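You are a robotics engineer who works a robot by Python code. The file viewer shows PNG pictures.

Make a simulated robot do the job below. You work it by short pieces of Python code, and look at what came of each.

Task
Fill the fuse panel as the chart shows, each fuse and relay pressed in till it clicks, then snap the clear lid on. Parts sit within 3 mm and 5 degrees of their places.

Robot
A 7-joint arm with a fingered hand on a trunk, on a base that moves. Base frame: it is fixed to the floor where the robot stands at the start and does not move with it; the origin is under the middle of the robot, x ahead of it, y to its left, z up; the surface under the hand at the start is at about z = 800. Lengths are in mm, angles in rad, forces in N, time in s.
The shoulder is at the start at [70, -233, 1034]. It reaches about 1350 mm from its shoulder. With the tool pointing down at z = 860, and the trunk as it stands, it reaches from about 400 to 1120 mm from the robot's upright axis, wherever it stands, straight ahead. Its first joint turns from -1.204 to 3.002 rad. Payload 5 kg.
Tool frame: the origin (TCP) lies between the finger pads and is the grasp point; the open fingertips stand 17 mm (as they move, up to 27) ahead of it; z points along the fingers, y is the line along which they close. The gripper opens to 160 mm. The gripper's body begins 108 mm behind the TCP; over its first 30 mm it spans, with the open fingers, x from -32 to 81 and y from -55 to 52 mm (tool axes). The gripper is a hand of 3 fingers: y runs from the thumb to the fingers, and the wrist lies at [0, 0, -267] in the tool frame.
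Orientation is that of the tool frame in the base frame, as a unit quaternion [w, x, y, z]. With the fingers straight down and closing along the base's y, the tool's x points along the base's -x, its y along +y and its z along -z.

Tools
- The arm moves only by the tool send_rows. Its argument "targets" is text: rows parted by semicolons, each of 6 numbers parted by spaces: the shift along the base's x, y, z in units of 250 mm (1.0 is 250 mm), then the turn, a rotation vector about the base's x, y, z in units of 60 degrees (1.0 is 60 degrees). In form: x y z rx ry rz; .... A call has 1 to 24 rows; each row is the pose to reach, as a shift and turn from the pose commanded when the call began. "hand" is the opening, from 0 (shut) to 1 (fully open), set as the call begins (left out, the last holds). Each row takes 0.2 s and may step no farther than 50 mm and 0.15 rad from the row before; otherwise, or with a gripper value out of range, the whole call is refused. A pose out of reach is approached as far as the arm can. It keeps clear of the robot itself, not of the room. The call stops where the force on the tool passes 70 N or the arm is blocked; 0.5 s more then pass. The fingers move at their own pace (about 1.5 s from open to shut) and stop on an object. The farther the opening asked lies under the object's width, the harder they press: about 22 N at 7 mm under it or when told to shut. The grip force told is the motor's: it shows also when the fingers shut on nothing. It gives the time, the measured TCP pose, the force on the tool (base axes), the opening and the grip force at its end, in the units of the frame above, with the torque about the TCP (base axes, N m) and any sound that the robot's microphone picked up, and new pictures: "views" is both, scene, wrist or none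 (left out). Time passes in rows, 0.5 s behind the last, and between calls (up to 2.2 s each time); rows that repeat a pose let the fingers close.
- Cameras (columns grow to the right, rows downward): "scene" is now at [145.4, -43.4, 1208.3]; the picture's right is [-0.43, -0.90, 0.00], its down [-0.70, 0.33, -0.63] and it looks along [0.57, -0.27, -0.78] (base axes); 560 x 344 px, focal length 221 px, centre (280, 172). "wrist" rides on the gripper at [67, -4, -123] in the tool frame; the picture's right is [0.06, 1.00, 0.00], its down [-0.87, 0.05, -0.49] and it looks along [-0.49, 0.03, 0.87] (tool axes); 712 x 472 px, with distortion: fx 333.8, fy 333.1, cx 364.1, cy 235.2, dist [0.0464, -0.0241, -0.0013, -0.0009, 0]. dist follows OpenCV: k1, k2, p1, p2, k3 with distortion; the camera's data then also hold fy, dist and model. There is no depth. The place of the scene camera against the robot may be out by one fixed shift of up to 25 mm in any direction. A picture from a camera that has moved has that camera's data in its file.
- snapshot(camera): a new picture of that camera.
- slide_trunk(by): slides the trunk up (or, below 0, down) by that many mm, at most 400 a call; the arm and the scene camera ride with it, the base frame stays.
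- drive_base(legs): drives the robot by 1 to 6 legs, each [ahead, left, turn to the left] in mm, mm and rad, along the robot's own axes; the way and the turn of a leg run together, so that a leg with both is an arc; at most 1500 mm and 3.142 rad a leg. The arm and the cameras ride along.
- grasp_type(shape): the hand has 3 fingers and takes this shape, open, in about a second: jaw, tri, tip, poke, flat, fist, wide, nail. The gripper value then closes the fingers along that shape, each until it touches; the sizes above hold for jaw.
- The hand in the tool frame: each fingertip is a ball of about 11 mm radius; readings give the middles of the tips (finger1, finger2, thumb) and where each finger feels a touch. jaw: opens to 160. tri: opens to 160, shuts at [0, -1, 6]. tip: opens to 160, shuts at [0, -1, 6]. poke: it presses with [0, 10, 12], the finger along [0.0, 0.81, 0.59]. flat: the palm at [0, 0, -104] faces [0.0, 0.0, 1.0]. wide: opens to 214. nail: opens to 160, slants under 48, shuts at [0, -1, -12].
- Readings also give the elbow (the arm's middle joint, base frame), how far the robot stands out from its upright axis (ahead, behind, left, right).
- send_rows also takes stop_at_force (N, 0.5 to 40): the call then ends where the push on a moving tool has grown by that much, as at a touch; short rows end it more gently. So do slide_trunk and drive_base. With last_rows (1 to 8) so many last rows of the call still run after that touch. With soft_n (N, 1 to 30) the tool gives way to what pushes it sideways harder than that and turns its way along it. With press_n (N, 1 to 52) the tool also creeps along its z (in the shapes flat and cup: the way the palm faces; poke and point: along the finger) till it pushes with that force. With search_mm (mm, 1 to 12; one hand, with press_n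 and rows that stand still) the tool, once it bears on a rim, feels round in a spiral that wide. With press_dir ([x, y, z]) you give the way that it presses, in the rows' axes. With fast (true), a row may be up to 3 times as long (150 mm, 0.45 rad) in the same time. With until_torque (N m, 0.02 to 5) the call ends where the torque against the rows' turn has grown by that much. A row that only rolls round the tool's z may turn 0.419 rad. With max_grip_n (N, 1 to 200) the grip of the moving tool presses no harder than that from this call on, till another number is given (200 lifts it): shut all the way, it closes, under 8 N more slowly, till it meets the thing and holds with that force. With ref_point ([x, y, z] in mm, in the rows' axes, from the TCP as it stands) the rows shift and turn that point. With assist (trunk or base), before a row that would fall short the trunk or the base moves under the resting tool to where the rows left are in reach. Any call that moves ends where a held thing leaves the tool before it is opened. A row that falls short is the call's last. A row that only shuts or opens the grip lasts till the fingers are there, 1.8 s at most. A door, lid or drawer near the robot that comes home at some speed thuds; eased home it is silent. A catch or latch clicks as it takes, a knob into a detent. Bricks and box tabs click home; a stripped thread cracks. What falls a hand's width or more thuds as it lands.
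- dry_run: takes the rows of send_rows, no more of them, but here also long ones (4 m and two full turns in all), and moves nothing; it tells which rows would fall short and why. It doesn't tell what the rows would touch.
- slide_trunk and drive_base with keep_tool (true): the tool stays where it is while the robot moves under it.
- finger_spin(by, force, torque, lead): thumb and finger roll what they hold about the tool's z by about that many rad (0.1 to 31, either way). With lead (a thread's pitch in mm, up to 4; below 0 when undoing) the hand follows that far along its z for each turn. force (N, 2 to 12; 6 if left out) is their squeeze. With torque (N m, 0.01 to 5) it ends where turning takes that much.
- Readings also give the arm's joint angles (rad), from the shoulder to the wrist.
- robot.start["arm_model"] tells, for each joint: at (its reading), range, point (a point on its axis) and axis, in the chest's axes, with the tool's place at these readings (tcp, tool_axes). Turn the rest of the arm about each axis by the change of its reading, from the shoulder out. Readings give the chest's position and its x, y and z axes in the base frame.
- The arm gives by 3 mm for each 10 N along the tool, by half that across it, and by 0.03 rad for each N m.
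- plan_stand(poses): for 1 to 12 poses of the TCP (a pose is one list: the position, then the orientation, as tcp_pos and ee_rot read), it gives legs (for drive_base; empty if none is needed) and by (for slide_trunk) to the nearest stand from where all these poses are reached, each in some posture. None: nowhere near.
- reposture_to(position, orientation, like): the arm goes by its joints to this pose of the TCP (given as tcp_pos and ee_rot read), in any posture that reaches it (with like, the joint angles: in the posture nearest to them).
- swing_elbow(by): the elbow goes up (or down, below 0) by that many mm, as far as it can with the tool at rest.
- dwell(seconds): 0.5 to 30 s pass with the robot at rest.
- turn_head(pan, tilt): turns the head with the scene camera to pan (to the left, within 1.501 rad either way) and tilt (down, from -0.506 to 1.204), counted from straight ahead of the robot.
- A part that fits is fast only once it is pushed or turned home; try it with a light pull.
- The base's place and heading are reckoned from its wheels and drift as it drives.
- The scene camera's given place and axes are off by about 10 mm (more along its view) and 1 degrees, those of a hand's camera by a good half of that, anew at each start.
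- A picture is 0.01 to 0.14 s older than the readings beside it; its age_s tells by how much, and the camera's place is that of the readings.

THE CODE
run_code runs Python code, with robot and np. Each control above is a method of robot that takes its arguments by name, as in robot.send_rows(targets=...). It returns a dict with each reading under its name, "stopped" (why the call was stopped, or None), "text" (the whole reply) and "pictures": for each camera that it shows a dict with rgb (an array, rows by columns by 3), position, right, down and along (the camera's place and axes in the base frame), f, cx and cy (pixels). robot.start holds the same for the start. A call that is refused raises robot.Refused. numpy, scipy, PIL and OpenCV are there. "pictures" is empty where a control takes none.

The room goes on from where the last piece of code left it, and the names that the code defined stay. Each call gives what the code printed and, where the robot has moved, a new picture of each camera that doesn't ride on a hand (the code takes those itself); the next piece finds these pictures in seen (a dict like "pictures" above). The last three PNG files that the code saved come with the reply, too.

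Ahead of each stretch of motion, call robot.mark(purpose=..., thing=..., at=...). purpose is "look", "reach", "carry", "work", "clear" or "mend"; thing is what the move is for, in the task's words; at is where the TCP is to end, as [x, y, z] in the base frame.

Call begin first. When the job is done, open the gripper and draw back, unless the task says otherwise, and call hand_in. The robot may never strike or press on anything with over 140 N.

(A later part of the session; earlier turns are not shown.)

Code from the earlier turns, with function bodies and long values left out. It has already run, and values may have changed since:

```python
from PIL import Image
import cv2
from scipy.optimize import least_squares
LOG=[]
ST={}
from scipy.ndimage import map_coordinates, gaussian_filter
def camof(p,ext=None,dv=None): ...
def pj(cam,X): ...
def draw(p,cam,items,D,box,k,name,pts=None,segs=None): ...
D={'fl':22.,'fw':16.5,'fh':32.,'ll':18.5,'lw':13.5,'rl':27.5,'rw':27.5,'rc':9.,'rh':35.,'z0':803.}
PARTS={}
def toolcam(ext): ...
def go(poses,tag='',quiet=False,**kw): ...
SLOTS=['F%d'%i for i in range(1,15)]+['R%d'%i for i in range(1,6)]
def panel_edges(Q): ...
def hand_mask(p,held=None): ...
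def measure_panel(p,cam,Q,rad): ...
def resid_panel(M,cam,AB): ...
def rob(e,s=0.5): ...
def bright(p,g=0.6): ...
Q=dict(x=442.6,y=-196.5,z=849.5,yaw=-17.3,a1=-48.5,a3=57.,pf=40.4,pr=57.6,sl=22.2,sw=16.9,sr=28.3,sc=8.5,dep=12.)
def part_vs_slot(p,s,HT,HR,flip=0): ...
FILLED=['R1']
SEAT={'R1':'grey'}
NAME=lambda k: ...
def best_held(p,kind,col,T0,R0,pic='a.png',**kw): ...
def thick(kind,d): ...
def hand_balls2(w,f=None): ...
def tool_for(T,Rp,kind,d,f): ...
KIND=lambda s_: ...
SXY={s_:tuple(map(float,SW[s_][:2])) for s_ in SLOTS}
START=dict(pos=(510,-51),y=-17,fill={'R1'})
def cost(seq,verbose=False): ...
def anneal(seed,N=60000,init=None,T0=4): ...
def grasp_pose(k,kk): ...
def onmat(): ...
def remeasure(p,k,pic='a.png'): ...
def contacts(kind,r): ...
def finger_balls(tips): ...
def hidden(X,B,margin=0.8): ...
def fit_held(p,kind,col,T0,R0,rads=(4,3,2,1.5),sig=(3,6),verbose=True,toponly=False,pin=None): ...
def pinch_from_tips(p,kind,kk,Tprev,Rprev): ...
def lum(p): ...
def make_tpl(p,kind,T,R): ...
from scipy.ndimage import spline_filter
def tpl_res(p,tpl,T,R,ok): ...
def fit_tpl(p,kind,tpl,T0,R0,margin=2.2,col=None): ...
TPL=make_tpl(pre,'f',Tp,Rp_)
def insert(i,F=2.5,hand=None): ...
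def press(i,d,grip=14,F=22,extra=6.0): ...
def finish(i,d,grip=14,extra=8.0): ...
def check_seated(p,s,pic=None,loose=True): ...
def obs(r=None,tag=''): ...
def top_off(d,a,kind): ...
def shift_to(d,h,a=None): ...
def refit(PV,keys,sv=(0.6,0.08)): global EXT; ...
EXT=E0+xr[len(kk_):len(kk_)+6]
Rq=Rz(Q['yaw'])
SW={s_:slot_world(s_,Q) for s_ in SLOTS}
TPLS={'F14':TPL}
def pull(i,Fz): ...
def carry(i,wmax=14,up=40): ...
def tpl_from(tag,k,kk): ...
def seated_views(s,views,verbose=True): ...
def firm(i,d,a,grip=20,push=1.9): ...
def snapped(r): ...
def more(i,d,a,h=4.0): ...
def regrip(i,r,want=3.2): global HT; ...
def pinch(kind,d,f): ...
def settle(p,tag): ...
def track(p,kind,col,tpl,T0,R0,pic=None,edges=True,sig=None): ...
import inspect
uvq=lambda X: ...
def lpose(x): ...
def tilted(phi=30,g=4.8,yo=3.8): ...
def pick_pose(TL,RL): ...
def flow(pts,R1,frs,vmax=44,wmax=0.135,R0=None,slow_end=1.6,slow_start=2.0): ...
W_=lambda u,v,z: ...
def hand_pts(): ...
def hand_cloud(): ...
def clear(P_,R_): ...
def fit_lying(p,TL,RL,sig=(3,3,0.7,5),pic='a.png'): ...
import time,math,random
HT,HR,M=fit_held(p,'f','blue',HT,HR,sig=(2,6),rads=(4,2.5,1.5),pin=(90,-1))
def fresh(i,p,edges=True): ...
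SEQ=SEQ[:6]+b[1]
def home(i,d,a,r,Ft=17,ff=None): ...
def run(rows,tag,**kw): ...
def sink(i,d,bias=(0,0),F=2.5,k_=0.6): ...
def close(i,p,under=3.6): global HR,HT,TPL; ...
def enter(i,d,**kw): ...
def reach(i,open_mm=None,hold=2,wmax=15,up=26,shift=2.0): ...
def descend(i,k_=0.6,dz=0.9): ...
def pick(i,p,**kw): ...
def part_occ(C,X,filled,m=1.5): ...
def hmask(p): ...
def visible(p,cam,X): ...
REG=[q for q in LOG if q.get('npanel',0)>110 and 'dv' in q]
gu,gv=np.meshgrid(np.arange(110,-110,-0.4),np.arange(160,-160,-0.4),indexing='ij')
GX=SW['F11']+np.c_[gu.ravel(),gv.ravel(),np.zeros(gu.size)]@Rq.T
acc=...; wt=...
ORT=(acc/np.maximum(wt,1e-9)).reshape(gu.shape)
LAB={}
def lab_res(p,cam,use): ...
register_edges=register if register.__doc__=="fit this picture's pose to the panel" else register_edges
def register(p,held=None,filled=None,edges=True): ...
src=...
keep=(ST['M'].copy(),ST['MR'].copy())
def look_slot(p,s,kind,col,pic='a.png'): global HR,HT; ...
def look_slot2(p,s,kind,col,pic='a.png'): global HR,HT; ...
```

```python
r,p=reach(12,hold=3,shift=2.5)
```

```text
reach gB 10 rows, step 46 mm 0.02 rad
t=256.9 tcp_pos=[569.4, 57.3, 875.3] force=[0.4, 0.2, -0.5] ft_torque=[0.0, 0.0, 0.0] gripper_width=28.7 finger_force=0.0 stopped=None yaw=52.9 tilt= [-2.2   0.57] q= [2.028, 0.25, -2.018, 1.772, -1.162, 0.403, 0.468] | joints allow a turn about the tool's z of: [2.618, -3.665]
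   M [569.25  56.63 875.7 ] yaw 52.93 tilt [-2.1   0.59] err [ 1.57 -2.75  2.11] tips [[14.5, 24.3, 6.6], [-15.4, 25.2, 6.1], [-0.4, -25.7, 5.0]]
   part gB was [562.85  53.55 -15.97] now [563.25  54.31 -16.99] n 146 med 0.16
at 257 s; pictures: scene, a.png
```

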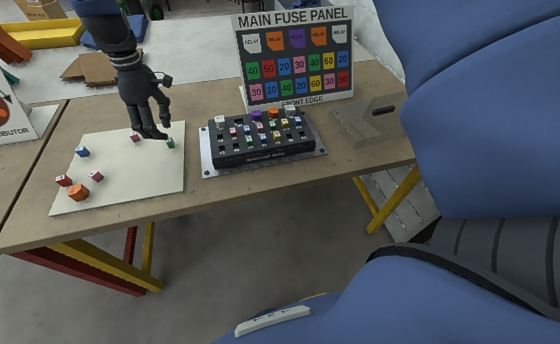

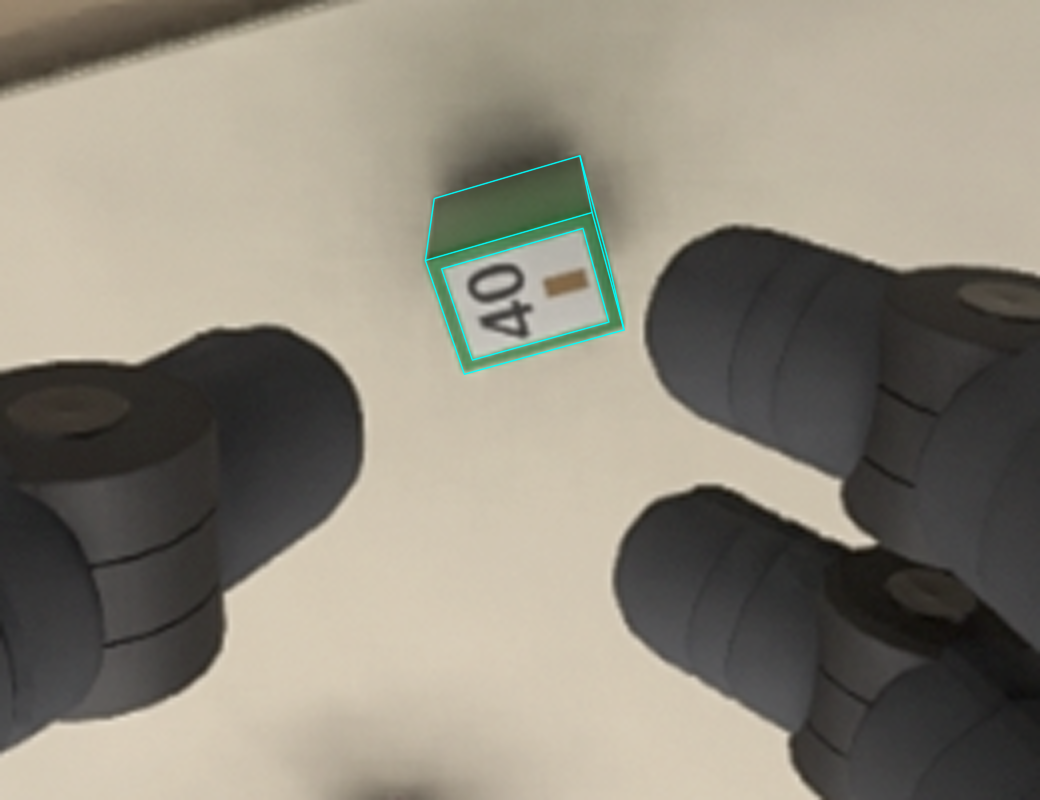

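```python
r,p=pick(12,p,dz=-0.3,k_=0.5)
```

```text
allowing for [ 0.78 -1.38  0.  ]
t=258.0 tcp_pos=[568.6, 63.1, 840.4] force=[0.5, 0.4, -0.2] ft_torque=[-0.01, 0.02, -0.02] gripper_width=28.7 finger_force=0.0 stopped=None yaw=52.9 tilt= [-2.05  0.52] q= [1.99, 0.237, -2.039, 1.772, -1.134, 0.361, 0.482] | joints allow a turn about the tool's z of: [2.618, -3.665]
   M [568.35  62.1  840.67] yaw 52.86 tilt [-2.08  0.72] err [-0.56  3.35  0.39] tips [[14.5, 24.3, 6.6], [-15.4, 25.2, 6.1], [-0.4, -25.7, 5.0]]
   part gB was [563.25  54.31 -16.99] now [563.17  54.27 -17.39] n 167 med 0.33
   held: sd [0.19 0.05 0.41 0.24 0.25 0.27] n 179 med 0.11 grip centre [ 8.77 -0.78  6.61] axis [1.01 2.32] spin -109.8
   part off by [ 1.27 -0.98  1.21] turned [ 0.52 -0.37  1.06]
t=259.2 tcp_pos=[568.7, 62.7, 840.3] force=[-0.1, -0.6, 0.0] ft_torque=[0.01, 0.01, 0.01] gripper_width=17.4 finger_force=8.8 stopped=None yaw=52.9 tilt= [-2.05  0.52] q= [1.99, 0.239, -2.039, 1.772, -1.133, 0.361, 0.48] | mean force: [-0.05, 0.1, 0.05] / touch: [[11.9, 11.6, 5.2], -, [4.3, -9.5, 4.7]] / joints allow a turn about the tool's z of: [2.618, -3.665]
   M [568.45  61.67 840.6 ] yaw 52.85 tilt [-2.04  0.75] err [ 0.1  -0.42 -0.07] tips [[15.6, 19.2, 6.0], [-14.8, 14.8, 5.1], [0.1, -18.0, 4.4]]
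   track: ncc 0.93 rms 0.023 edges 62 med 0.15 sd [0.23 0.25 0.22] grip centre [ 8.76 -0.02  5.89] axis [2.4 4.3] spin -113.5 bottom [ 7.77 -1.81 29.64]
   tips in part frame (z from top) [[-20.3, 1.4, -2.0], [-4.1, 27.5, -2.7], [20.0, 0.8, -3.8]] lean in world [-2.84 -0.06]
at 259 s; pictures: scene, a.png
```

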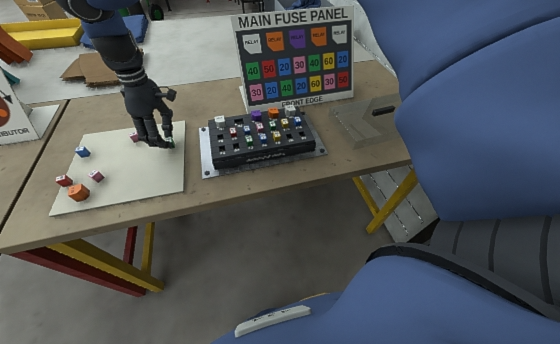

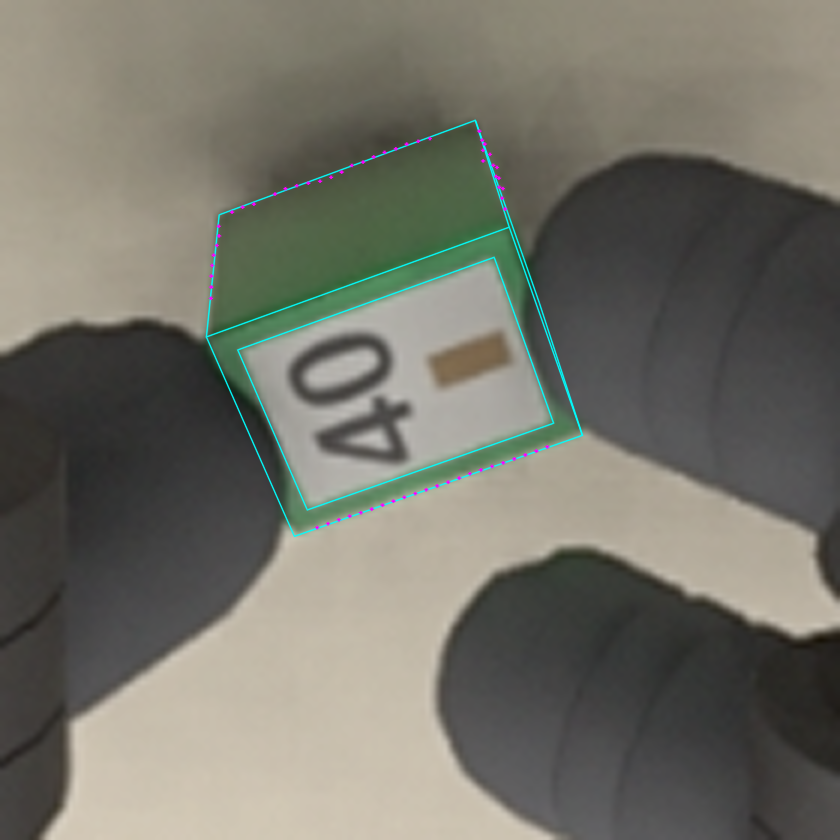

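```python
r,p,d,a=carry(12); seated_views('F9',[p]); seated_views('F10',[p])
```

```text
carry gB 8 rows, step 45 mm 0.02 rad
t=261.3 tcp_pos=[485.1, -71.6, 888.6] force=[0.0, 0.4, 0.6] ft_torque=[0.0, 0.02, -0.01] gripper_width=15.4 finger_force=7.8 stopped=None yaw=49.7 tilt= [-4.8   0.55] q= [2.094, 0.503, -2.049, 2.021, -1.194, 0.398, 0.492] | touch: [[12.1, 11.2, 6.1], -, [4.0, -9.2, 4.7]] / joints allow a turn about the tool's z of: [2.443, -3.491]
   M [483.58 -72.55 889.03] yaw 49.74 tilt [-4.71  0.67] err [-0.84  0.81  0.06] tips [[15.1, 18.8, 7.3], [-15.1, 12.5, 4.1], [0.1, -18.0, 4.4]]
   track: ncc 0.97 rms 0.024 edges 61 med 0.11 sd [0.24 0.39 0.25] grip centre [8.74 0.03 6.2 ] axis [3.05 5.51] spin -113.6 bottom [ 7.47 -2.26 29.89]
   vs F8 d [-0.79 -0.17  7.4 ] ang [-0.13 -1.58  0.48] n 153 ['F1', 'F2', 'F9', 'R2'] rms 0.083 dv [ 0.22 -0.58 -0.42  0.01 -0.01  0.02]
   tips in part frame (z from top) [[-19.7, 1.7, -2.5], [-1.6, 26.9, -1.6], [20.1, 0.7, -4.0]] lean in world [-1.47  0.58]
   F9: top offset [-1.21  0.42] depth -10.6 ang [-1.18 -3.71  0.35] lean 3.9 sd [0.31 1.77 1.94] views 1 rms 0.034
at 261 s; pictures: scene, a.png
```

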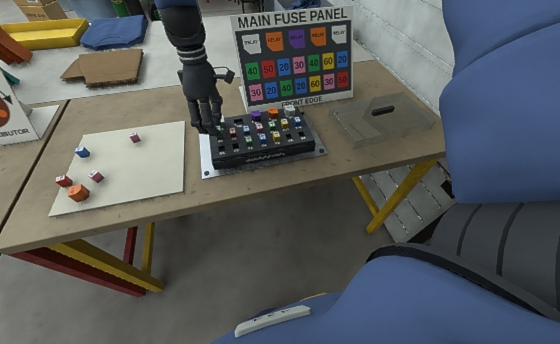

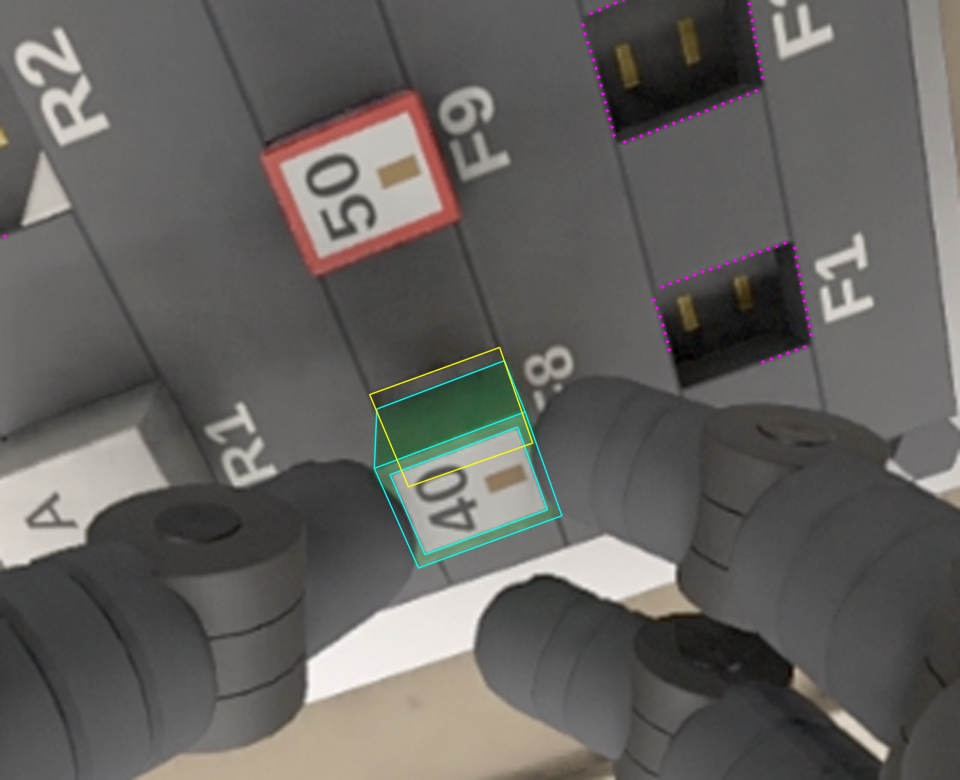

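```python
def pull(i,Fz,ff=None):
    k,s_,kk=SEQ[i]; o=PARTS[k]; P0=ST['M'].copy(); R0=ST['MR'].copy(); h=Fz*0.25+7.0
    ff=(0.8 if o['kind']=='f' and kk[1]>0 else 0) if ff is None else ff; sh=-Rq@np.r_[0.9*top_off(d,a,o['kind']),0]-ff*R0[:,1]; sh[2]=0
    robot.mark(purpose='work',thing='%s in %s (light pull)'%(NAME(k),s_),at=(P0+[0,0,2]).tolist())
    r,p=go([(P0+sh+[0,0,h*f],R0) for f in (0.6,1)],'pull '+s_); d_,a_=look_slot2(p,s_,o['kind'],o['col'],None)
    ok=d_[2]<-8.0 and not r['stopped']
    if ok: FILLED.append(s_); SEAT[s_]=o['col']; TPLS[s_]=TPL
    print('SEATED' if ok else 'CHECK',s_,'lean',a_,'top off',top_off(d_,a_,o['kind'])); return ok
r,p,d,a=enter(12,d,k_=0.3)
```

```text
allowing for [-0.25  0.24  0.  ]
t=262.8 tcp_pos=[485.8, -71.7, 878.6] force=[-0.5, 0.5, 0.8] ft_torque=[-0.02, 0.04, 0.0] gripper_width=15.4 finger_force=7.6 stopped=stopped in row 4: the force on the tool changed by as much as was asked; the commanded pose now lies on the row's line, as far along as the tool got yaw=49.7 tilt= [-4.8   0.55] q= [2.079, 0.501, -2.053, 2.018, -1.19, 0.382, 0.49] | touch: [[11.9, 10.9, 6.2], -, [3.9, -9.2, 4.8]] / joints allow a turn about the tool's z of: [2.443, -3.491] / stopped in row 4: the force on the tool changed by as much as was asked; the commanded pose now lies on the row's line, as far along as the tool got
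   M [484.89 -72.39 878.73] yaw 49.78 tilt [-4.81  0.71] err [1.34 0.48 2.48] tips [[15.1, 18.8, 7.3], [-15.1, 12.5, 4.1], [0.1, -18.0, 4.4]]
   track: ncc 0.98 rms 0.022 edges 0 med 0.00 sd [0.5  0.7  0.63] grip centre [ 8.87 -0.01  5.91] axis [1.54 5.38] spin -113.5 bottom [ 8.23 -2.24 29.63]
   vs F8 d [ 0.28  0.01 -2.08] ang [-1.44 -0.79  0.37] n 166 ['F1', 'F2', 'F9', 'R2'] rms 0.097 dv [ 0.31 -0.09 -0.73 -0.01 -0.06  0.01]
   tips in part frame (z from top) [[-19.8, 1.8, -3.1], [-1.7, 26.9, -1.3], [20.1, 0.9, -4.0]] lean in world [-0.34  1.61]
   top off [-0.1  0.7]
t=263.9 tcp_pos=[486.3, -74.8, 874.4] force=[0.0, 3.0, 7.8] ft_torque=[0.03, 0.05, -0.08] gripper_width=11.8 finger_force=19.7 stopped=None yaw=49.7 tilt= [-4.75  0.7 ] q= [2.073, 0.506, -2.054, 2.016, -1.19, 0.377, 0.485] | touch: [[12.0, 13.3, 7.0], -, [3.4, -7.4, 5.3]] / joints allow a turn about the tool's z of: [2.443, -3.491]
   M [485.6  -75.64 874.86] yaw 49.76 tilt [-4.76  0.76] err [-0.12 -0.86  1.71] tips [[15.1, 19.7, 6.9], [-15.6, 2.9, 1.1], [0.1, -15.0, 4.1]]
   track: ncc 0.88 rms 0.029 edges 0 med 0.00 sd [0.54 0.85 0.77] grip centre [8.73 2.06 5.1 ] axis [4.53 4.59] spin -113.6 bottom [ 6.85  0.15 28.79]
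   vs F8 d [ 0.31 -0.34 -4.98] ang [ 1.69 -1.28  0.38] n 160 ['F1', 'F2', 'F9', 'R2'] rms 0.102 dv [ 0.43  0.13 -0.63 -0.03 -0.06  0.06]
   tips in part frame (z from top) [[-18.8, 1.2, -3.5], [9.3, 22.7, -1.5], [19.1, 1.1, -4.7]] lean in world [-1.72 -1.24]
   top off [-0.31 -1.15]
at 264 s; pictures: scene, a.png
```

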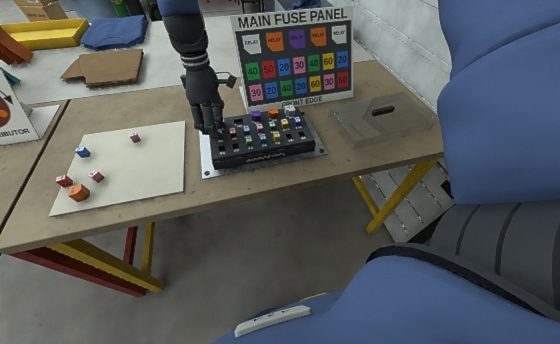

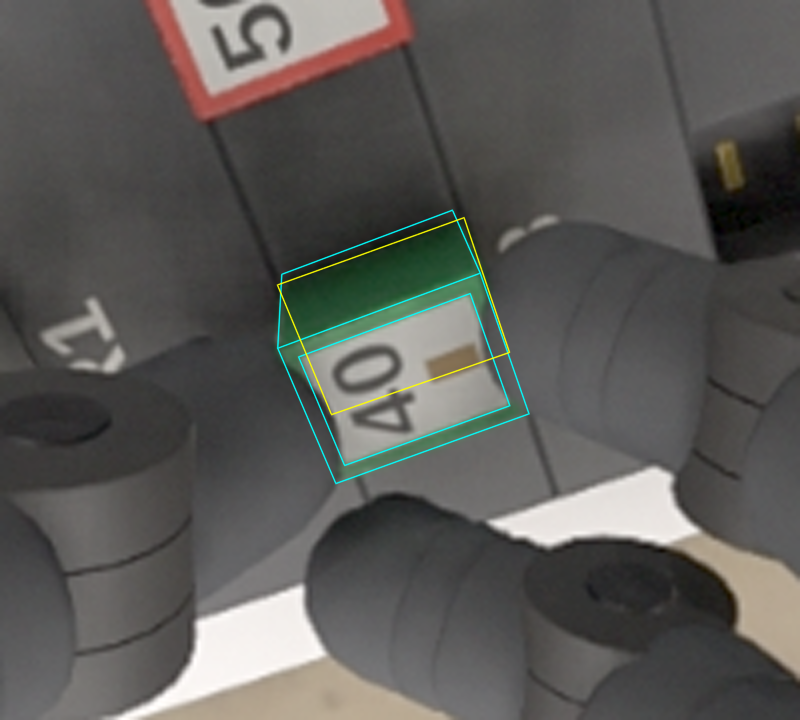

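```python
r,p,d,a=home(12,d,a,r,ff=0.8)
if snapped(r): pull(12,r['force'][2])
```

```text
t=264.8 tcp_pos=[488.2, -74.9, 869.2] force=[1.2, 0.3, 13.3] ft_torque=[-0.02, 0.11, -0.06] gripper_width=11.9 finger_force=19.4 stopped=None yaw=49.7 tilt= [-4.74  0.71] q= [2.063, 0.503, -2.056, 2.012, -1.189, 0.37, 0.485] | touch: [[11.5, 12.2, 6.1], -, [4.1, -7.9, 5.0]] / joints allow a turn about the tool's z of: [2.443, -3.491] / heard: snap
   M [486.93 -74.77 869.69] yaw 49.69 tilt [-4.72  0.71] err [0.6  0.74 3.58] tips [[15.1, 19.7, 6.9], [-15.6, 2.9, 1.1], [0.1, -15.0, 4.1]]
   track: ncc 0.83 rms 0.030 edges 0 med 0.00 sd [0.52 0.79 0.7 ] grip centre [8.69 2.22 4.84] axis [3.15 5.16] spin -114.1 bottom [ 7.38  0.07 28.54]
   vs F8 d [  0.41   0.03 -10.73] ang [ 0.15 -1.24  0.92] n 172 ['F1', 'F2', 'F9', 'R2'] rms 0.111 dv [ 0.83 -0.73 -0.09 -0.01  0.    0.06]
   tips in part frame (z from top) [[-18.7, 1.3, -3.7], [9.7, 22.5, -1.2], [19.2, 0.8, -4.9]] lean in world [-1.24  0.21]
   top off [-0.18 -0.04]
t=265.4 tcp_pos=[487.9, -75.3, 871.5] force=[-3.5, 4.2, -5.5] ft_torque=[0.05, 0.04, -0.04] gripper_width=10.7 finger_force=20.0 stopped=None yaw=49.6 tilt= [-4.85  0.66] q= [2.066, 0.506, -2.053, 2.012, -1.192, 0.374, 0.482] | touch: [[12.3, 13.7, 5.1], -, [3.9, -7.1, 5.2]] / joints allow a turn about the tool's z of: [2.443, -3.491]
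   M [487.58 -75.3  871.39] yaw 49.78 tilt [-4.92  0.79] err [ 0.96  0.03 -8.44] tips [[15.1, 19.7, 6.9], [-15.6, 2.9, 1.1], [0.1, -15.0, 4.1]]
   track: ncc 0.80 rms 0.026 edges 0 med 0.00 sd [0.53 0.8  0.73] grip centre [8.82 2.46 6.07] axis [3.6  4.24] spin -114.0 bottom [ 7.32  0.69 29.8 ]
   vs F8 d [  0.43  -0.32 -10.  ] ang [ 0.94 -0.41  0.77] n 169 ['F1', 'F2', 'F9', 'R2'] rms 0.108 dv [ 0.91 -0.88 -0.44 -0.   -0.05  0.07]
SEATED F8 lean [ 0.94 -0.41  0.77] top off [ 0.24 -0.78]
at 265 s; pictures: scene, a.png
```

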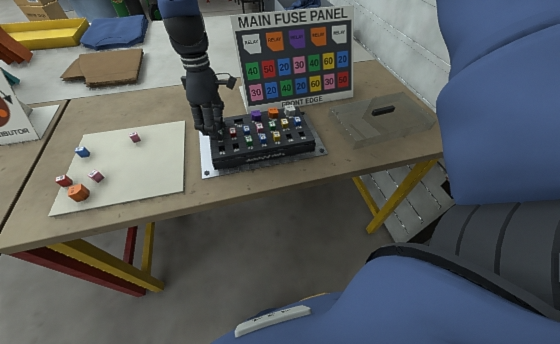

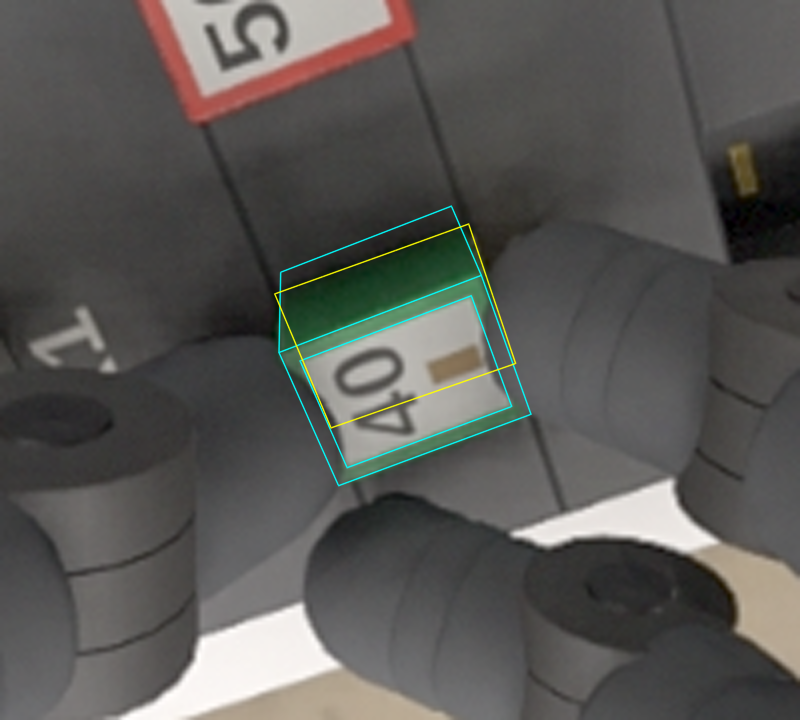

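```python
r,p=reach(13,open_mm=22,hold=3,shift=3.4)
```

```text
reach bD 16 rows, step 44 mm 0.19 rad
t=269.5 tcp_pos=[655.4, 286.4, 878.5] force=[0.0, -0.5, 0.4] ft_torque=[0.03, 0.01, 0.0] gripper_width=23.8 finger_force=0.0 stopped=None yaw=140.2 tilt= [-0.51 -1.4 ] q= [2.059, -0.237, -2.161, 1.276, -1.037, 0.656, -1.014] | joints allow a turn about the tool's z of: [4.189, -1.571]
   M [654.88 285.68 878.77] yaw 140.23 tilt [-0.77 -1.33] err [ 1.08 -1.76  5.18] tips [[14.7, 22.0, 6.1], [-14.4, 20.7, 5.8], [0.0, -22.8, 4.9]]
   part bD was [659.4  282.33  71.24] now [660.33 283.83  71.52] n 141 med 0.14
at 270 s; pictures: scene, a.png
```

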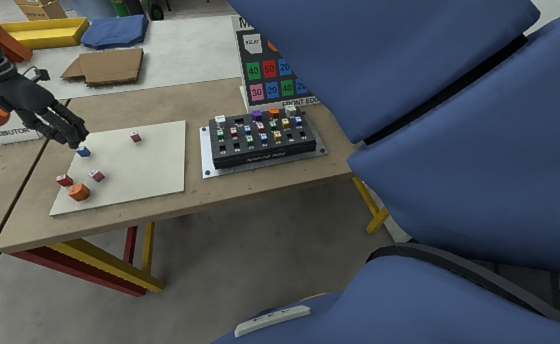

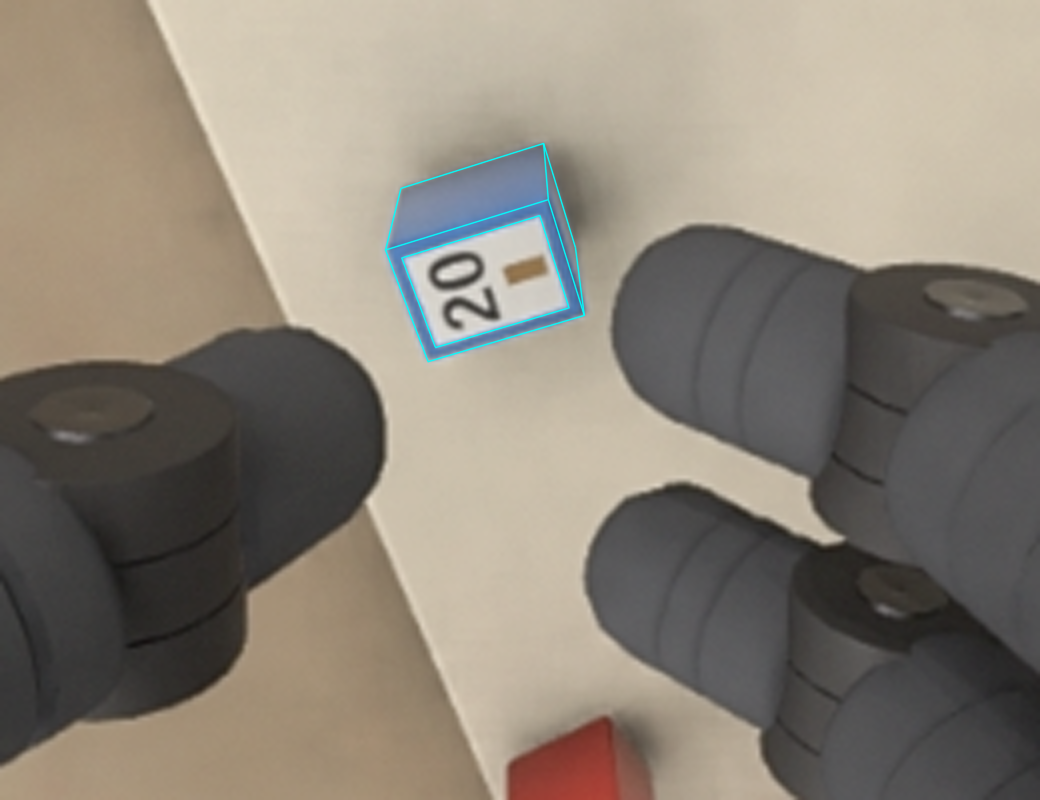

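```python
r,p=pick(13,p,dz=1.6,k_=0.6)
```

```text
allowing for [ 0.65 -1.05  0.  ]
t=270.8 tcp_pos=[657.8, 289.5, 840.2] force=[0.1, 0.2, -0.8] ft_torque=[0.03, -0.02, 0.02] gripper_width=29.3 finger_force=0.0 stopped=None yaw=140.4 tilt= [-0.5 -1.4] q= [1.981, -0.236, -2.128, 1.251, -1.084, 0.581, -1.044] | joints allow a turn about the tool's z of: [4.189, -1.92]
   M [656.44 288.62 840.9 ] yaw 140.24 tilt [-0.76 -1.24] err [ 1.02  0.77 -1.35] tips [[14.8, 24.0, 6.6], [-14.9, 25.2, 5.1], [-0.3, -25.6, 5.0]]
   part bD was [660.33 283.83  71.52] now [660.35 283.22  71.48] n 177 med 0.13
   held: sd [0.2  0.05 0.41 0.25 0.24 0.27] n 180 med 0.11 grip centre [6.3  1.5  5.95] axis [0.26 2.  ] spin -111.2
   part off by [-1.2   1.3   0.55] turned [ 0.22  0.43 -0.25]
t=271.9 tcp_pos=[657.9, 289.5, 839.9] force=[0.3, -0.7, 0.9] ft_torque=[-0.01, 0.03, 0.02] gripper_width=16.4 finger_force=8.0 stopped=None yaw=140.2 tilt= [-0.51 -1.4 ] q= [1.981, -0.236, -2.128, 1.251, -1.084, 0.581, -1.044] | mean force: [0.04, -0.33, -0.28] / touch: [[12.4, 12.2, 5.1], -, [3.7, -8.8, 4.8]] / joints allow a turn about the tool's z of: [4.189, -1.92]
   M [656.54 288.62 840.65] yaw 140.23 tilt [-0.76 -1.24] err [ 0.1   0.   -0.25] tips [[15.3, 20.3, 5.9], [-15.3, 13.3, 3.9], [-0.2, -17.5, 4.3]]
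   track: ncc 0.96 rms 0.026 edges 65 med 0.06 sd [0.21 0.25 0.19] grip centre [5.96 1.85 4.98] axis [0.52 4.85] spin -115.3 bottom [ 5.75 -0.16 28.73]
   tips in part frame (z from top) [[-20.7, -0.6, -2.9], [-1.2, 24.1, -1.7], [20.1, -2.7, -4.6]] lean in world [-1.95 -2.82]
at 272 s; pictures: scene, a.png
```

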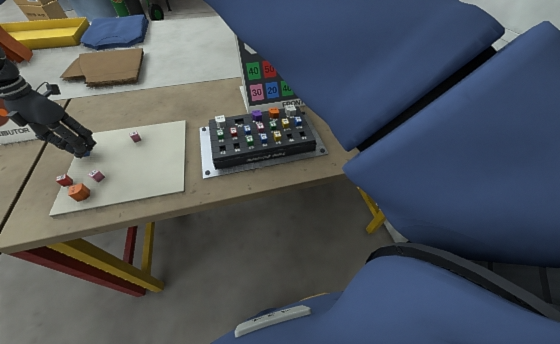

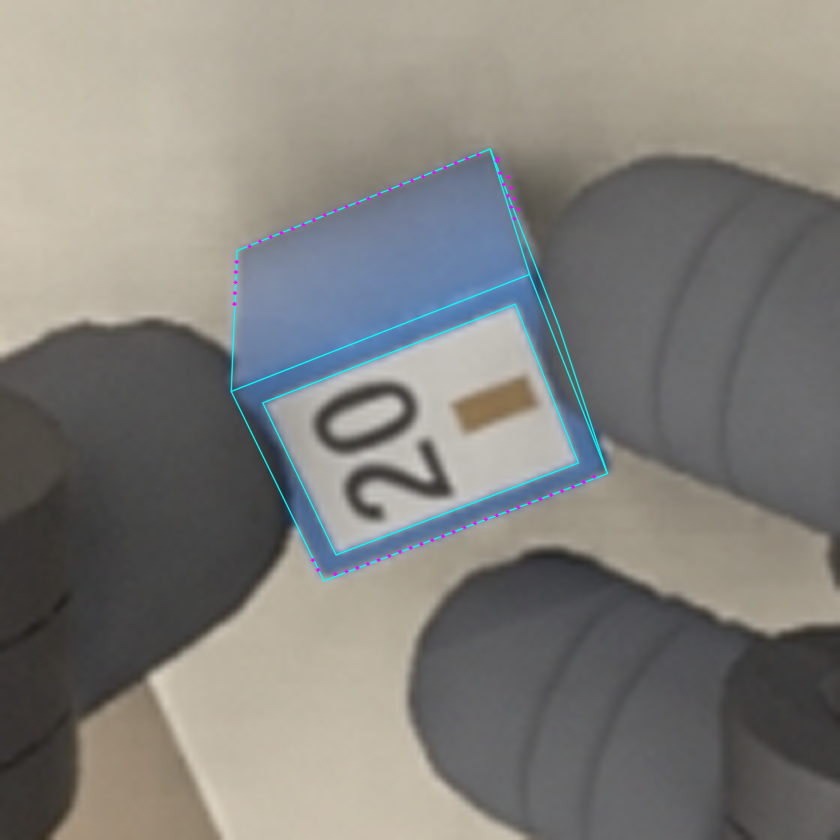

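```python
r,p,d,a=carry(13)
```

```text
carry bD 16 rows, step 44 mm 0.20 rad
t=276.3 tcp_pos=[426.1, -100.4, 888.5] force=[-0.2, 0.7, -0.5] ft_torque=[-0.02, -0.05, -0.01] gripper_width=15.7 finger_force=7.8 stopped=None yaw=47.6 tilt= [-4.48  2.78] q= [2.065, 0.639, -1.972, 2.173, -1.241, 0.351, 0.565] | touch: [[12.2, 10.4, 5.0], -, [3.7, -10.2, 4.8]] / joints allow a turn about the tool's z of: [2.443, -3.491]
   M [ 425.55 -101.12  888.82] yaw 47.73 tilt [-4.51  2.76] err [ 0.03 -0.35  0.61] tips [[14.6, 18.5, 5.6], [-15.3, 13.3, 3.9], [-0.2, -17.5, 4.3]]
   track: ncc 0.94 rms 0.022 edges 62 med 0.15 sd [0.25 0.29 0.21] grip centre [6.07 1.06 5.15] axis [-0.36  2.97] spin -115.2 bottom [ 6.22 -0.18 28.95]
   vs F2 d [-1.21 -2.1   8.13] ang [-0.34  2.56 -0.1 ] n 41 ['F3', 'F8', 'F10', 'F11', 'R2', 'R3'] rms 0.084 dv [ 0.63 -1.09 -0.79  0.03 -0.09  0.05]
   tips in part frame (z from top) [[-19.4, -0.3, -3.2], [-1.9, 24.5, -1.6], [19.5, -2.2, -3.7]] lean in world [ 2.55 -0.43]
at 276 s; pictures: scene, a.png
```

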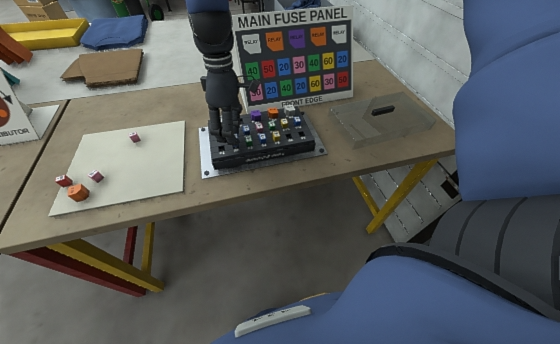

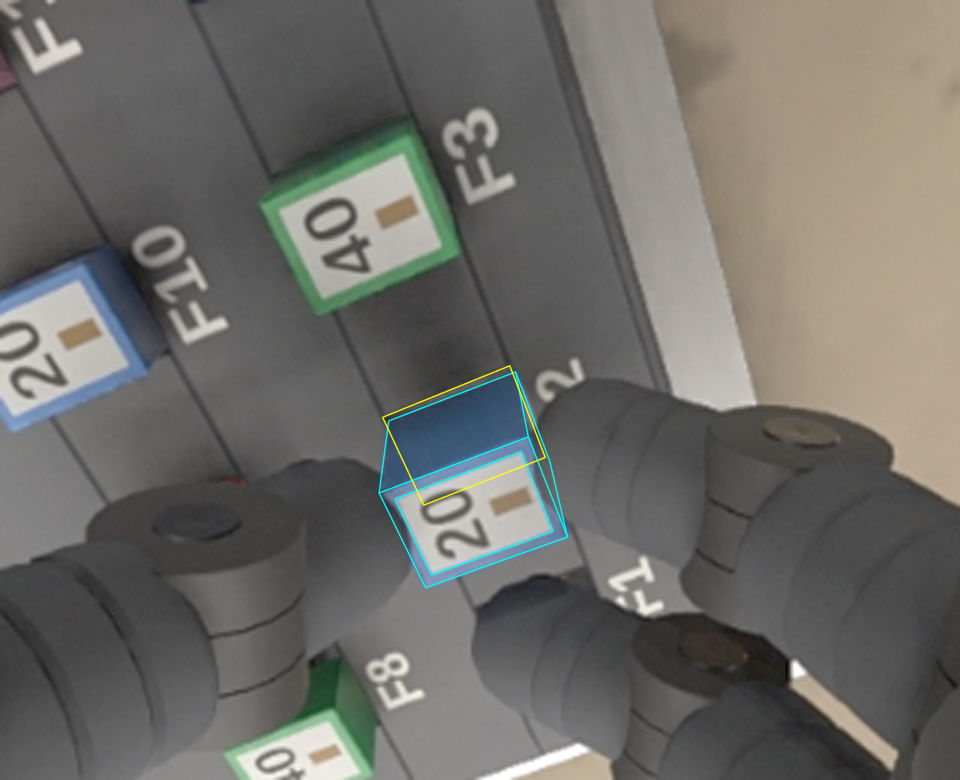

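```python
r,p,d,a=enter(13,d,k_=0.4,bias=(-0.2,0))
```

```text
allowing for [ 0.01 -0.14  0.  ]
t=277.8 tcp_pos=[427.5, -97.2, 876.3] force=[1.4, 0.1, -1.2] ft_torque=[-0.01, -0.04, 0.0] gripper_width=15.7 finger_force=8.5 stopped=stopped in row 4: the force on the tool changed by as much as was asked; the commanded pose now lies on the row's line, as far along as the tool got yaw=47.6 tilt= [-4.48  2.78] q= [2.054, 0.63, -1.984, 2.171, -1.227, 0.332, 0.571] | touch: [[12.2, 10.5, 6.0], -, [4.5, -10.3, 5.6]] / joints allow a turn about the tool's z of: [2.443, -3.491] / stopped in row 4: the force on the tool changed by as much as was asked; the commanded pose now lies on the row's line, as far along as the tool got
   M [426.42 -98.38 876.85] yaw 47.71 tilt [-4.41  2.75] err [0.47 2.02 1.48] tips [[15.7, 18.2, 5.6], [-15.3, 13.3, 3.9], [-0.2, -19.4, 5.4]]
   track: ncc 0.97 rms 0.021 edges 0 med 0.00 sd [0.44 0.54 0.52] grip centre [6.06 0.6  5.16] axis [-0.34  4.79] spin -114.7 bottom [ 6.2  -1.39 28.92]
   vs F2 d [ 0.24  0.39 -3.29] ang [-1.07  0.79 -0.6 ] n 39 ['F3', 'F8', 'F10', 'F11', 'R2', 'R3'] rms 0.097 dv [ 0.48 -0.6  -1.27  0.04 -0.09  0.03]
   tips in part frame (z from top) [[-20.0, -1.4, -2.6], [-2.5, 24.6, -1.2], [20.7, -2.6, -5.5]] lean in world [1.08 0.79]
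   top off [0.62 0.9 ]
t=278.9 tcp_pos=[426.5, -100.6, 873.0] force=[0.4, 0.8, 5.8] ft_torque=[-0.04, 0.03, 0.0] gripper_width=12.9 finger_force=20.3 stopped=None yaw=47.6 tilt= [-4.54  2.63] q= [2.047, 0.632, -1.988, 2.168, -1.225, 0.326, 0.564] | touch: [[12.3, 12.7, 4.4], -, [4.0, -6.9, 3.7]] / joints allow a turn about the tool's z of: [2.443, -3.491]
   M [ 426.25 -101.23  873.55] yaw 47.66 tilt [-4.49  2.72] err [0.32 0.18 0.91] tips [[15.9, 21.0, 5.8], [-14.8, 3.8, 1.1], [1.2, -14.7, 3.2]]
   track: ncc 0.89 rms 0.025 edges 0 med 0.00 sd [0.55 0.62 0.73] grip centre [6.14 3.19 4.05] axis [2.49 6.14] spin -115.6 bottom [ 5.11  0.64 27.72]
   vs F2 d [ 0.08  0.31 -5.74] ang [ 0.89 -1.56  0.27] n 36 ['F3', 'F8', 'F10', 'F11', 'R3'] rms 0.113 dv [ 0.19 -0.06 -0.36  0.   -0.03 -0.03]
   tips in part frame (z from top) [[-20.3, -1.1, -3.0], [8.8, 19.1, -1.5], [18.2, -3.3, -4.9]] lean in world [-1.75 -0.4 ]
   top off [-0.67 -0.12]
at 279 s; pictures: scene, a.png
```

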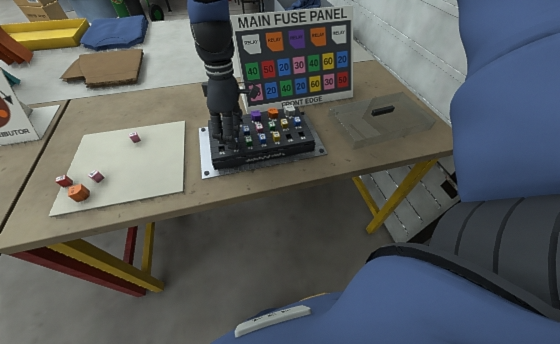

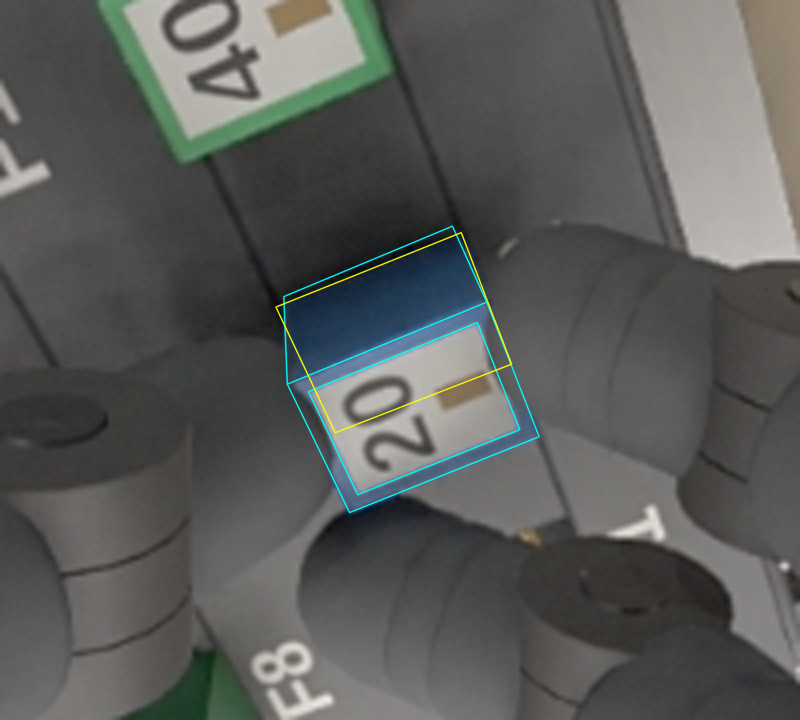

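```python
r,p,d,a=home(13,d,a,r,ff=0.7)
if snapped(r): pull(13,r['force'][2],ff=0.4)
```

```text
t=279.7 tcp_pos=[427.9, -101.1, 868.5] force=[-1.8, 0.7, 15.7] ft_torque=[-0.03, 0.02, -0.02] gripper_width=13.1 finger_force=20.0 stopped=None yaw=47.7 tilt= [-4.58  2.73] q= [2.039, 0.634, -1.99, 2.166, -1.223, 0.318, 0.56] | touch: [[11.5, 14.4, 4.6], -, [0.1, -10.0, 7.5]] / joints allow a turn about the tool's z of: [2.443, -3.491] / heard: snap
   M [ 426.73 -101.2   868.27] yaw 47.71 tilt [-4.49  2.74] err [-0.22  1.    4.08] tips [[15.9, 21.0, 5.8], [-14.8, 3.8, 1.1], [1.2, -14.7, 3.2]]
   track: ncc 0.89 rms 0.025 edges 0 med 0.00 sd [0.47 0.57 0.65] grip centre [6.28 3.85 3.34] axis [3.06 5.75] spin -115.7 bottom [ 5.01  1.46 27.02]
   vs F2 d [  0.     0.15 -10.01] ang [ 1.57 -1.45  0.4 ] n 35 ['F3', 'F8', 'F10', 'F11', 'R3'] rms 0.120 dv [-0.09 -0.46 -0.92  0.02 -0.06  0.02]
   tips in part frame (z from top) [[-19.8, -1.2, -3.8], [9.4, 19.0, -2.5], [18.8, -3.5, -5.6]] lean in world [-1.85 -1.08]
   top off [-0.69 -0.6 ]
t=280.5 tcp_pos=[426.4, -101.9, 870.3] force=[-1.5, 2.3, -8.7] ft_torque=[0.09, 0.0, 0.01] gripper_width=11.0 finger_force=19.7 stopped=None yaw=47.6 tilt= [-4.48  2.78] q= [2.042, 0.635, -1.984, 2.169, -1.227, 0.323, 0.562] | touch: [[12.4, 13.9, 5.6], -, [4.7, -6.9, 4.9]] / joints allow a turn about the tool's z of: [2.443, -3.491]
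   M [ 426.35 -102.    870.62] yaw 47.61 tilt [-4.51  2.77] err [-1.09  0.01 -9.11] tips [[15.1, 19.6, 6.3], [-14.8, 3.8, 1.1], [0.6, -14.8, 4.3]]
   track: ncc 0.80 rms 0.026 edges 0 med 0.00 sd [0.59 0.66 0.75] grip centre [6.23 3.15 5.2 ] axis [2.33 5.12] spin -115.6 bottom [ 5.26  1.03 28.92]
   vs F2 d [ 0.09  0.02 -9.88] ang [ 1.24 -0.54  0.34] n 37 ['F3', 'F8', 'F10', 'F11', 'R3'] rms 0.116 dv [ 0.03  0.23 -0.14 -0.01  0.   -0.07]
SEATED F2 lean [ 1.24 -0.54  0.34] top off [-0.17 -0.58]
at 281 s; pictures: scene, a.png
```

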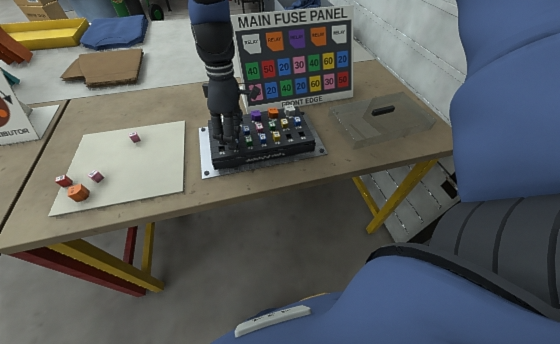

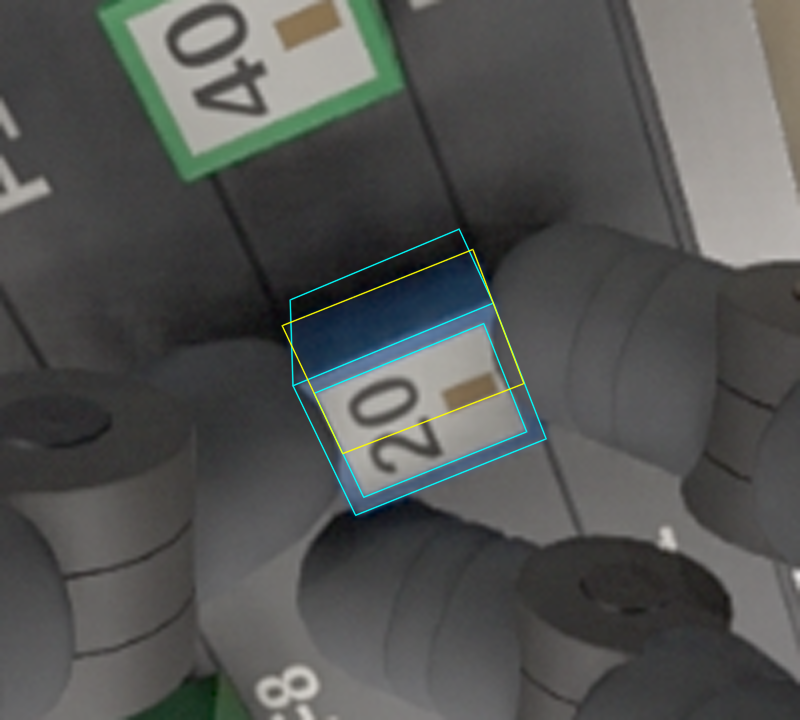

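```python
import itertools
START.update(pos=SXY['F2'],y=48,fill=set(FILLED)); al=[]
for pa,pb in ((('pA','F1',(90,1)),('pB','F6',(90,-1))),(('pA','F6',(90,-1)),('pB','F1',(90,1)))):
    for rk in ((90,-1),(270,-1)):
        for perm in itertools.permutations([pa,pb,('RoB','R2',(90,-1)),('rB','F7',rk)]): al.append((cost(list(perm)),list(perm)))
al.sort(key=lambda e:e[0])
for c,s in al[:3]: print(c); cost(s,True)
```

```text
46.617416211443675
0 pB F6 (90, -1) pick 25 place 94 turns -23 68 pen 0.7 {} {'F13': 0.1}
1 pA F1 (90, 1) pick 191 place 52 turns 97 -139 pen 24.5 {'RoB': 1.8} {'F8': 0.1}
2 RoB R2 (90, -1) pick 191 place 91 turns 139 -100 pen 0.6 {} {'R3': 0.4}
3 rB F7 (90, -1) pick 8 place 94 turns -84 86 pen 0.7 {} {'F14': 0.1}
46.64822875739312
0 pB F6 (90, -1) pick 25 place 94 turns -23 68 pen 0.7 {} {'F13': 0.1}
1 pA F1 (90, 1) pick 191 place 52 turns 97 -139 pen 24.5 {'RoB': 1.8} {'F8': 0.1}
2 rB F7 (90, -1) pick 8 place 94 turns -44 86 pen 0.7 {} {'F14': 0.1}
3 RoB R2 (90, -1) pick 191 place 91 turns 98 -100 pen 0.6 {} {'R3': 0.4}
46.66885954086973
0 pA F1 (90, 1) pick 191 place 52 turns 143 -139 pen 24.5 {'RoB': 1.8} {'F8': 0.1}
1 pB F6 (90, -1) pick 25 place 94 turns -27 68 pen 0.7 {} {'F13': 0.1}
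2 RoB R2 (90, -1) pick 191 place 91 turns 98 -100 pen 0.6 {} {'R3': 0.4}
3 rB F7 (90, -1) pick 8 place 94 turns -84 86 pen 0.7 {} {'F14': 0.1}
at 281 s; pictures: none, as the robot has not moved
```

```python
SEQ=SEQ[:14]+al[0][1]; print(SEQ[14:])
r,p=reach(14,open_mm=22,hold=3,shift=3.2)
```

```text
[('pB', 'F6', (90, -1)), ('pA', 'F1', (90, 1)), ('RoB', 'R2', (90, -1)), ('rB', 'F7', (90, -1))]
reach pB 13 rows, step 44 mm 0.06 rad
t=283.6 tcp_pos=[642.1, 141.1, 875.3] force=[0.2, 0.5, 0.7] ft_torque=[0.0, -0.01, -0.01] gripper_width=23.3 finger_force=0.1 stopped=None yaw=25.2 tilt= [-0.13  1.62] q= [1.936, 0.106, -1.934, 1.513, -1.243, 0.384, 0.86] | joints allow a turn about the tool's z of: [2.094, -4.189]
   M [641.05 139.94 875.45] yaw 25.30 tilt [-0.02  1.72] err [1.5  2.64 1.85] tips [[15.0, 22.0, 5.6], [-14.6, 21.6, 5.6], [0.3, -22.6, 4.4]]
   part pB was [646.23 140.88 -85.47] now [647.55 141.23 -88.41] n 145 med 0.16
at 284 s; pictures: scene, a.png
```

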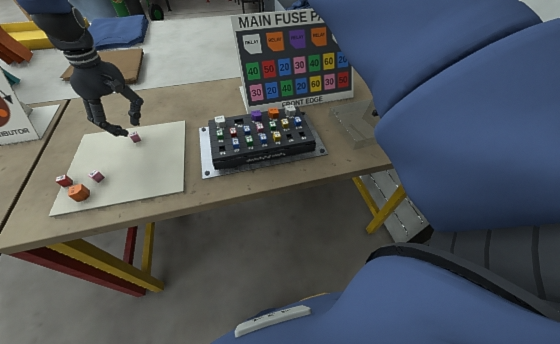

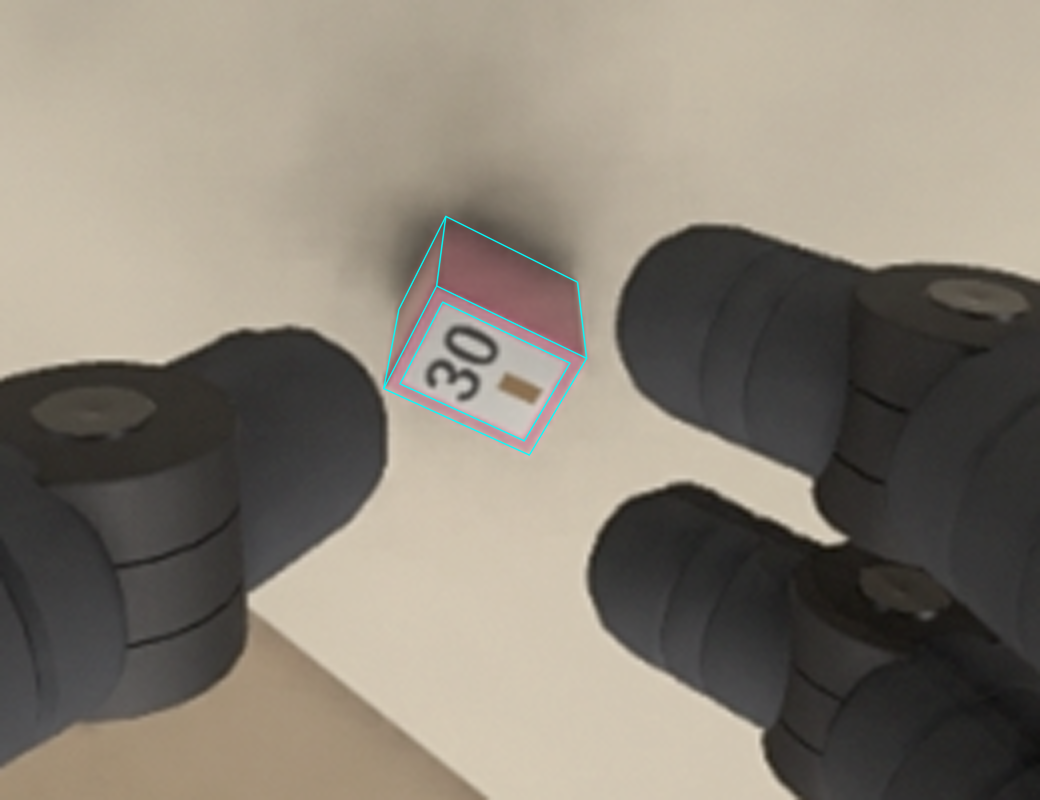

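```python
r,p=pick(14,p,dz=0.0,k_=0.5)
```

```text
allowing for [0.75 1.32 0.  ]
t=284.7 tcp_pos=[643.5, 137.7, 841.8] force=[-0.2, -0.9, -0.4] ft_torque=[-0.02, 0.0, -0.01] gripper_width=29.0 finger_force=0.0 stopped=None yaw=22.6 tilt= [-0.09  1.62] q= [1.895, 0.11, -1.948, 1.515, -1.218, 0.344, 0.904] | joints allow a turn about the tool's z of: [2.094, -4.189]
   M [642.5  137.1  842.62] yaw 22.84 tilt [0.01 1.69] err [ 1.06 -2.24  2.03] tips [[14.9, 25.4, 6.0], [-14.3, 23.9, 6.2], [0.0, -25.5, 4.5]]
   part pB was [647.55 141.23 -88.41] now [648.04 141.98 -88.19] n 166 med 0.15
   held: sd [0.24 0.05 0.42 0.23 0.26 0.28] n 168 med 0.11 grip centre [-6.71  2.15  7.09] axis [-0.68  1.66] spin -68.9
   part off by [0.79 1.95 1.69] turned [-0.12 -0.    0.2 ]
t=285.7 tcp_pos=[641.6, 139.1, 840.5] force=[-0.3, 0.0, 0.3] ft_torque=[-0.01, -0.01, 0.03] gripper_width=19.0 finger_force=7.5 stopped=None yaw=22.6 tilt= [-0.09  1.62] q= [1.895, 0.108, -1.946, 1.518, -1.22, 0.342, 0.909] | mean force: [-0.28, -0.22, -0.23] / touch: [-, [-12.6, 11.2, 4.6], [-3.5, -10.1, 3.4]] / joints allow a turn about the tool's z of: [2.094, -4.189]
   M [641.03 138.26 840.68] yaw 22.75 tilt [0.07 1.8 ] err [ 0.02 -0.32 -1.89] tips [[15.3, 14.5, 5.0], [-14.9, 17.9, 5.6], [-0.5, -19.0, 4.5]]
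   track: ncc 0.97 rms 0.019 edges 53 med 0.16 sd [0.3  0.3  0.25] grip centre [-7.27  0.14  5.39] axis [-1.48  3.21] spin -66.3 bottom [-6.66 -1.2  29.18]
   tips in part frame (z from top) [[-4.0, -26.4, -3.0], [-19.3, -0.2, -2.6], [20.3, 1.5, -4.0]] lean in world [0.05 1.74]
at 286 s; pictures: scene, a.png
```

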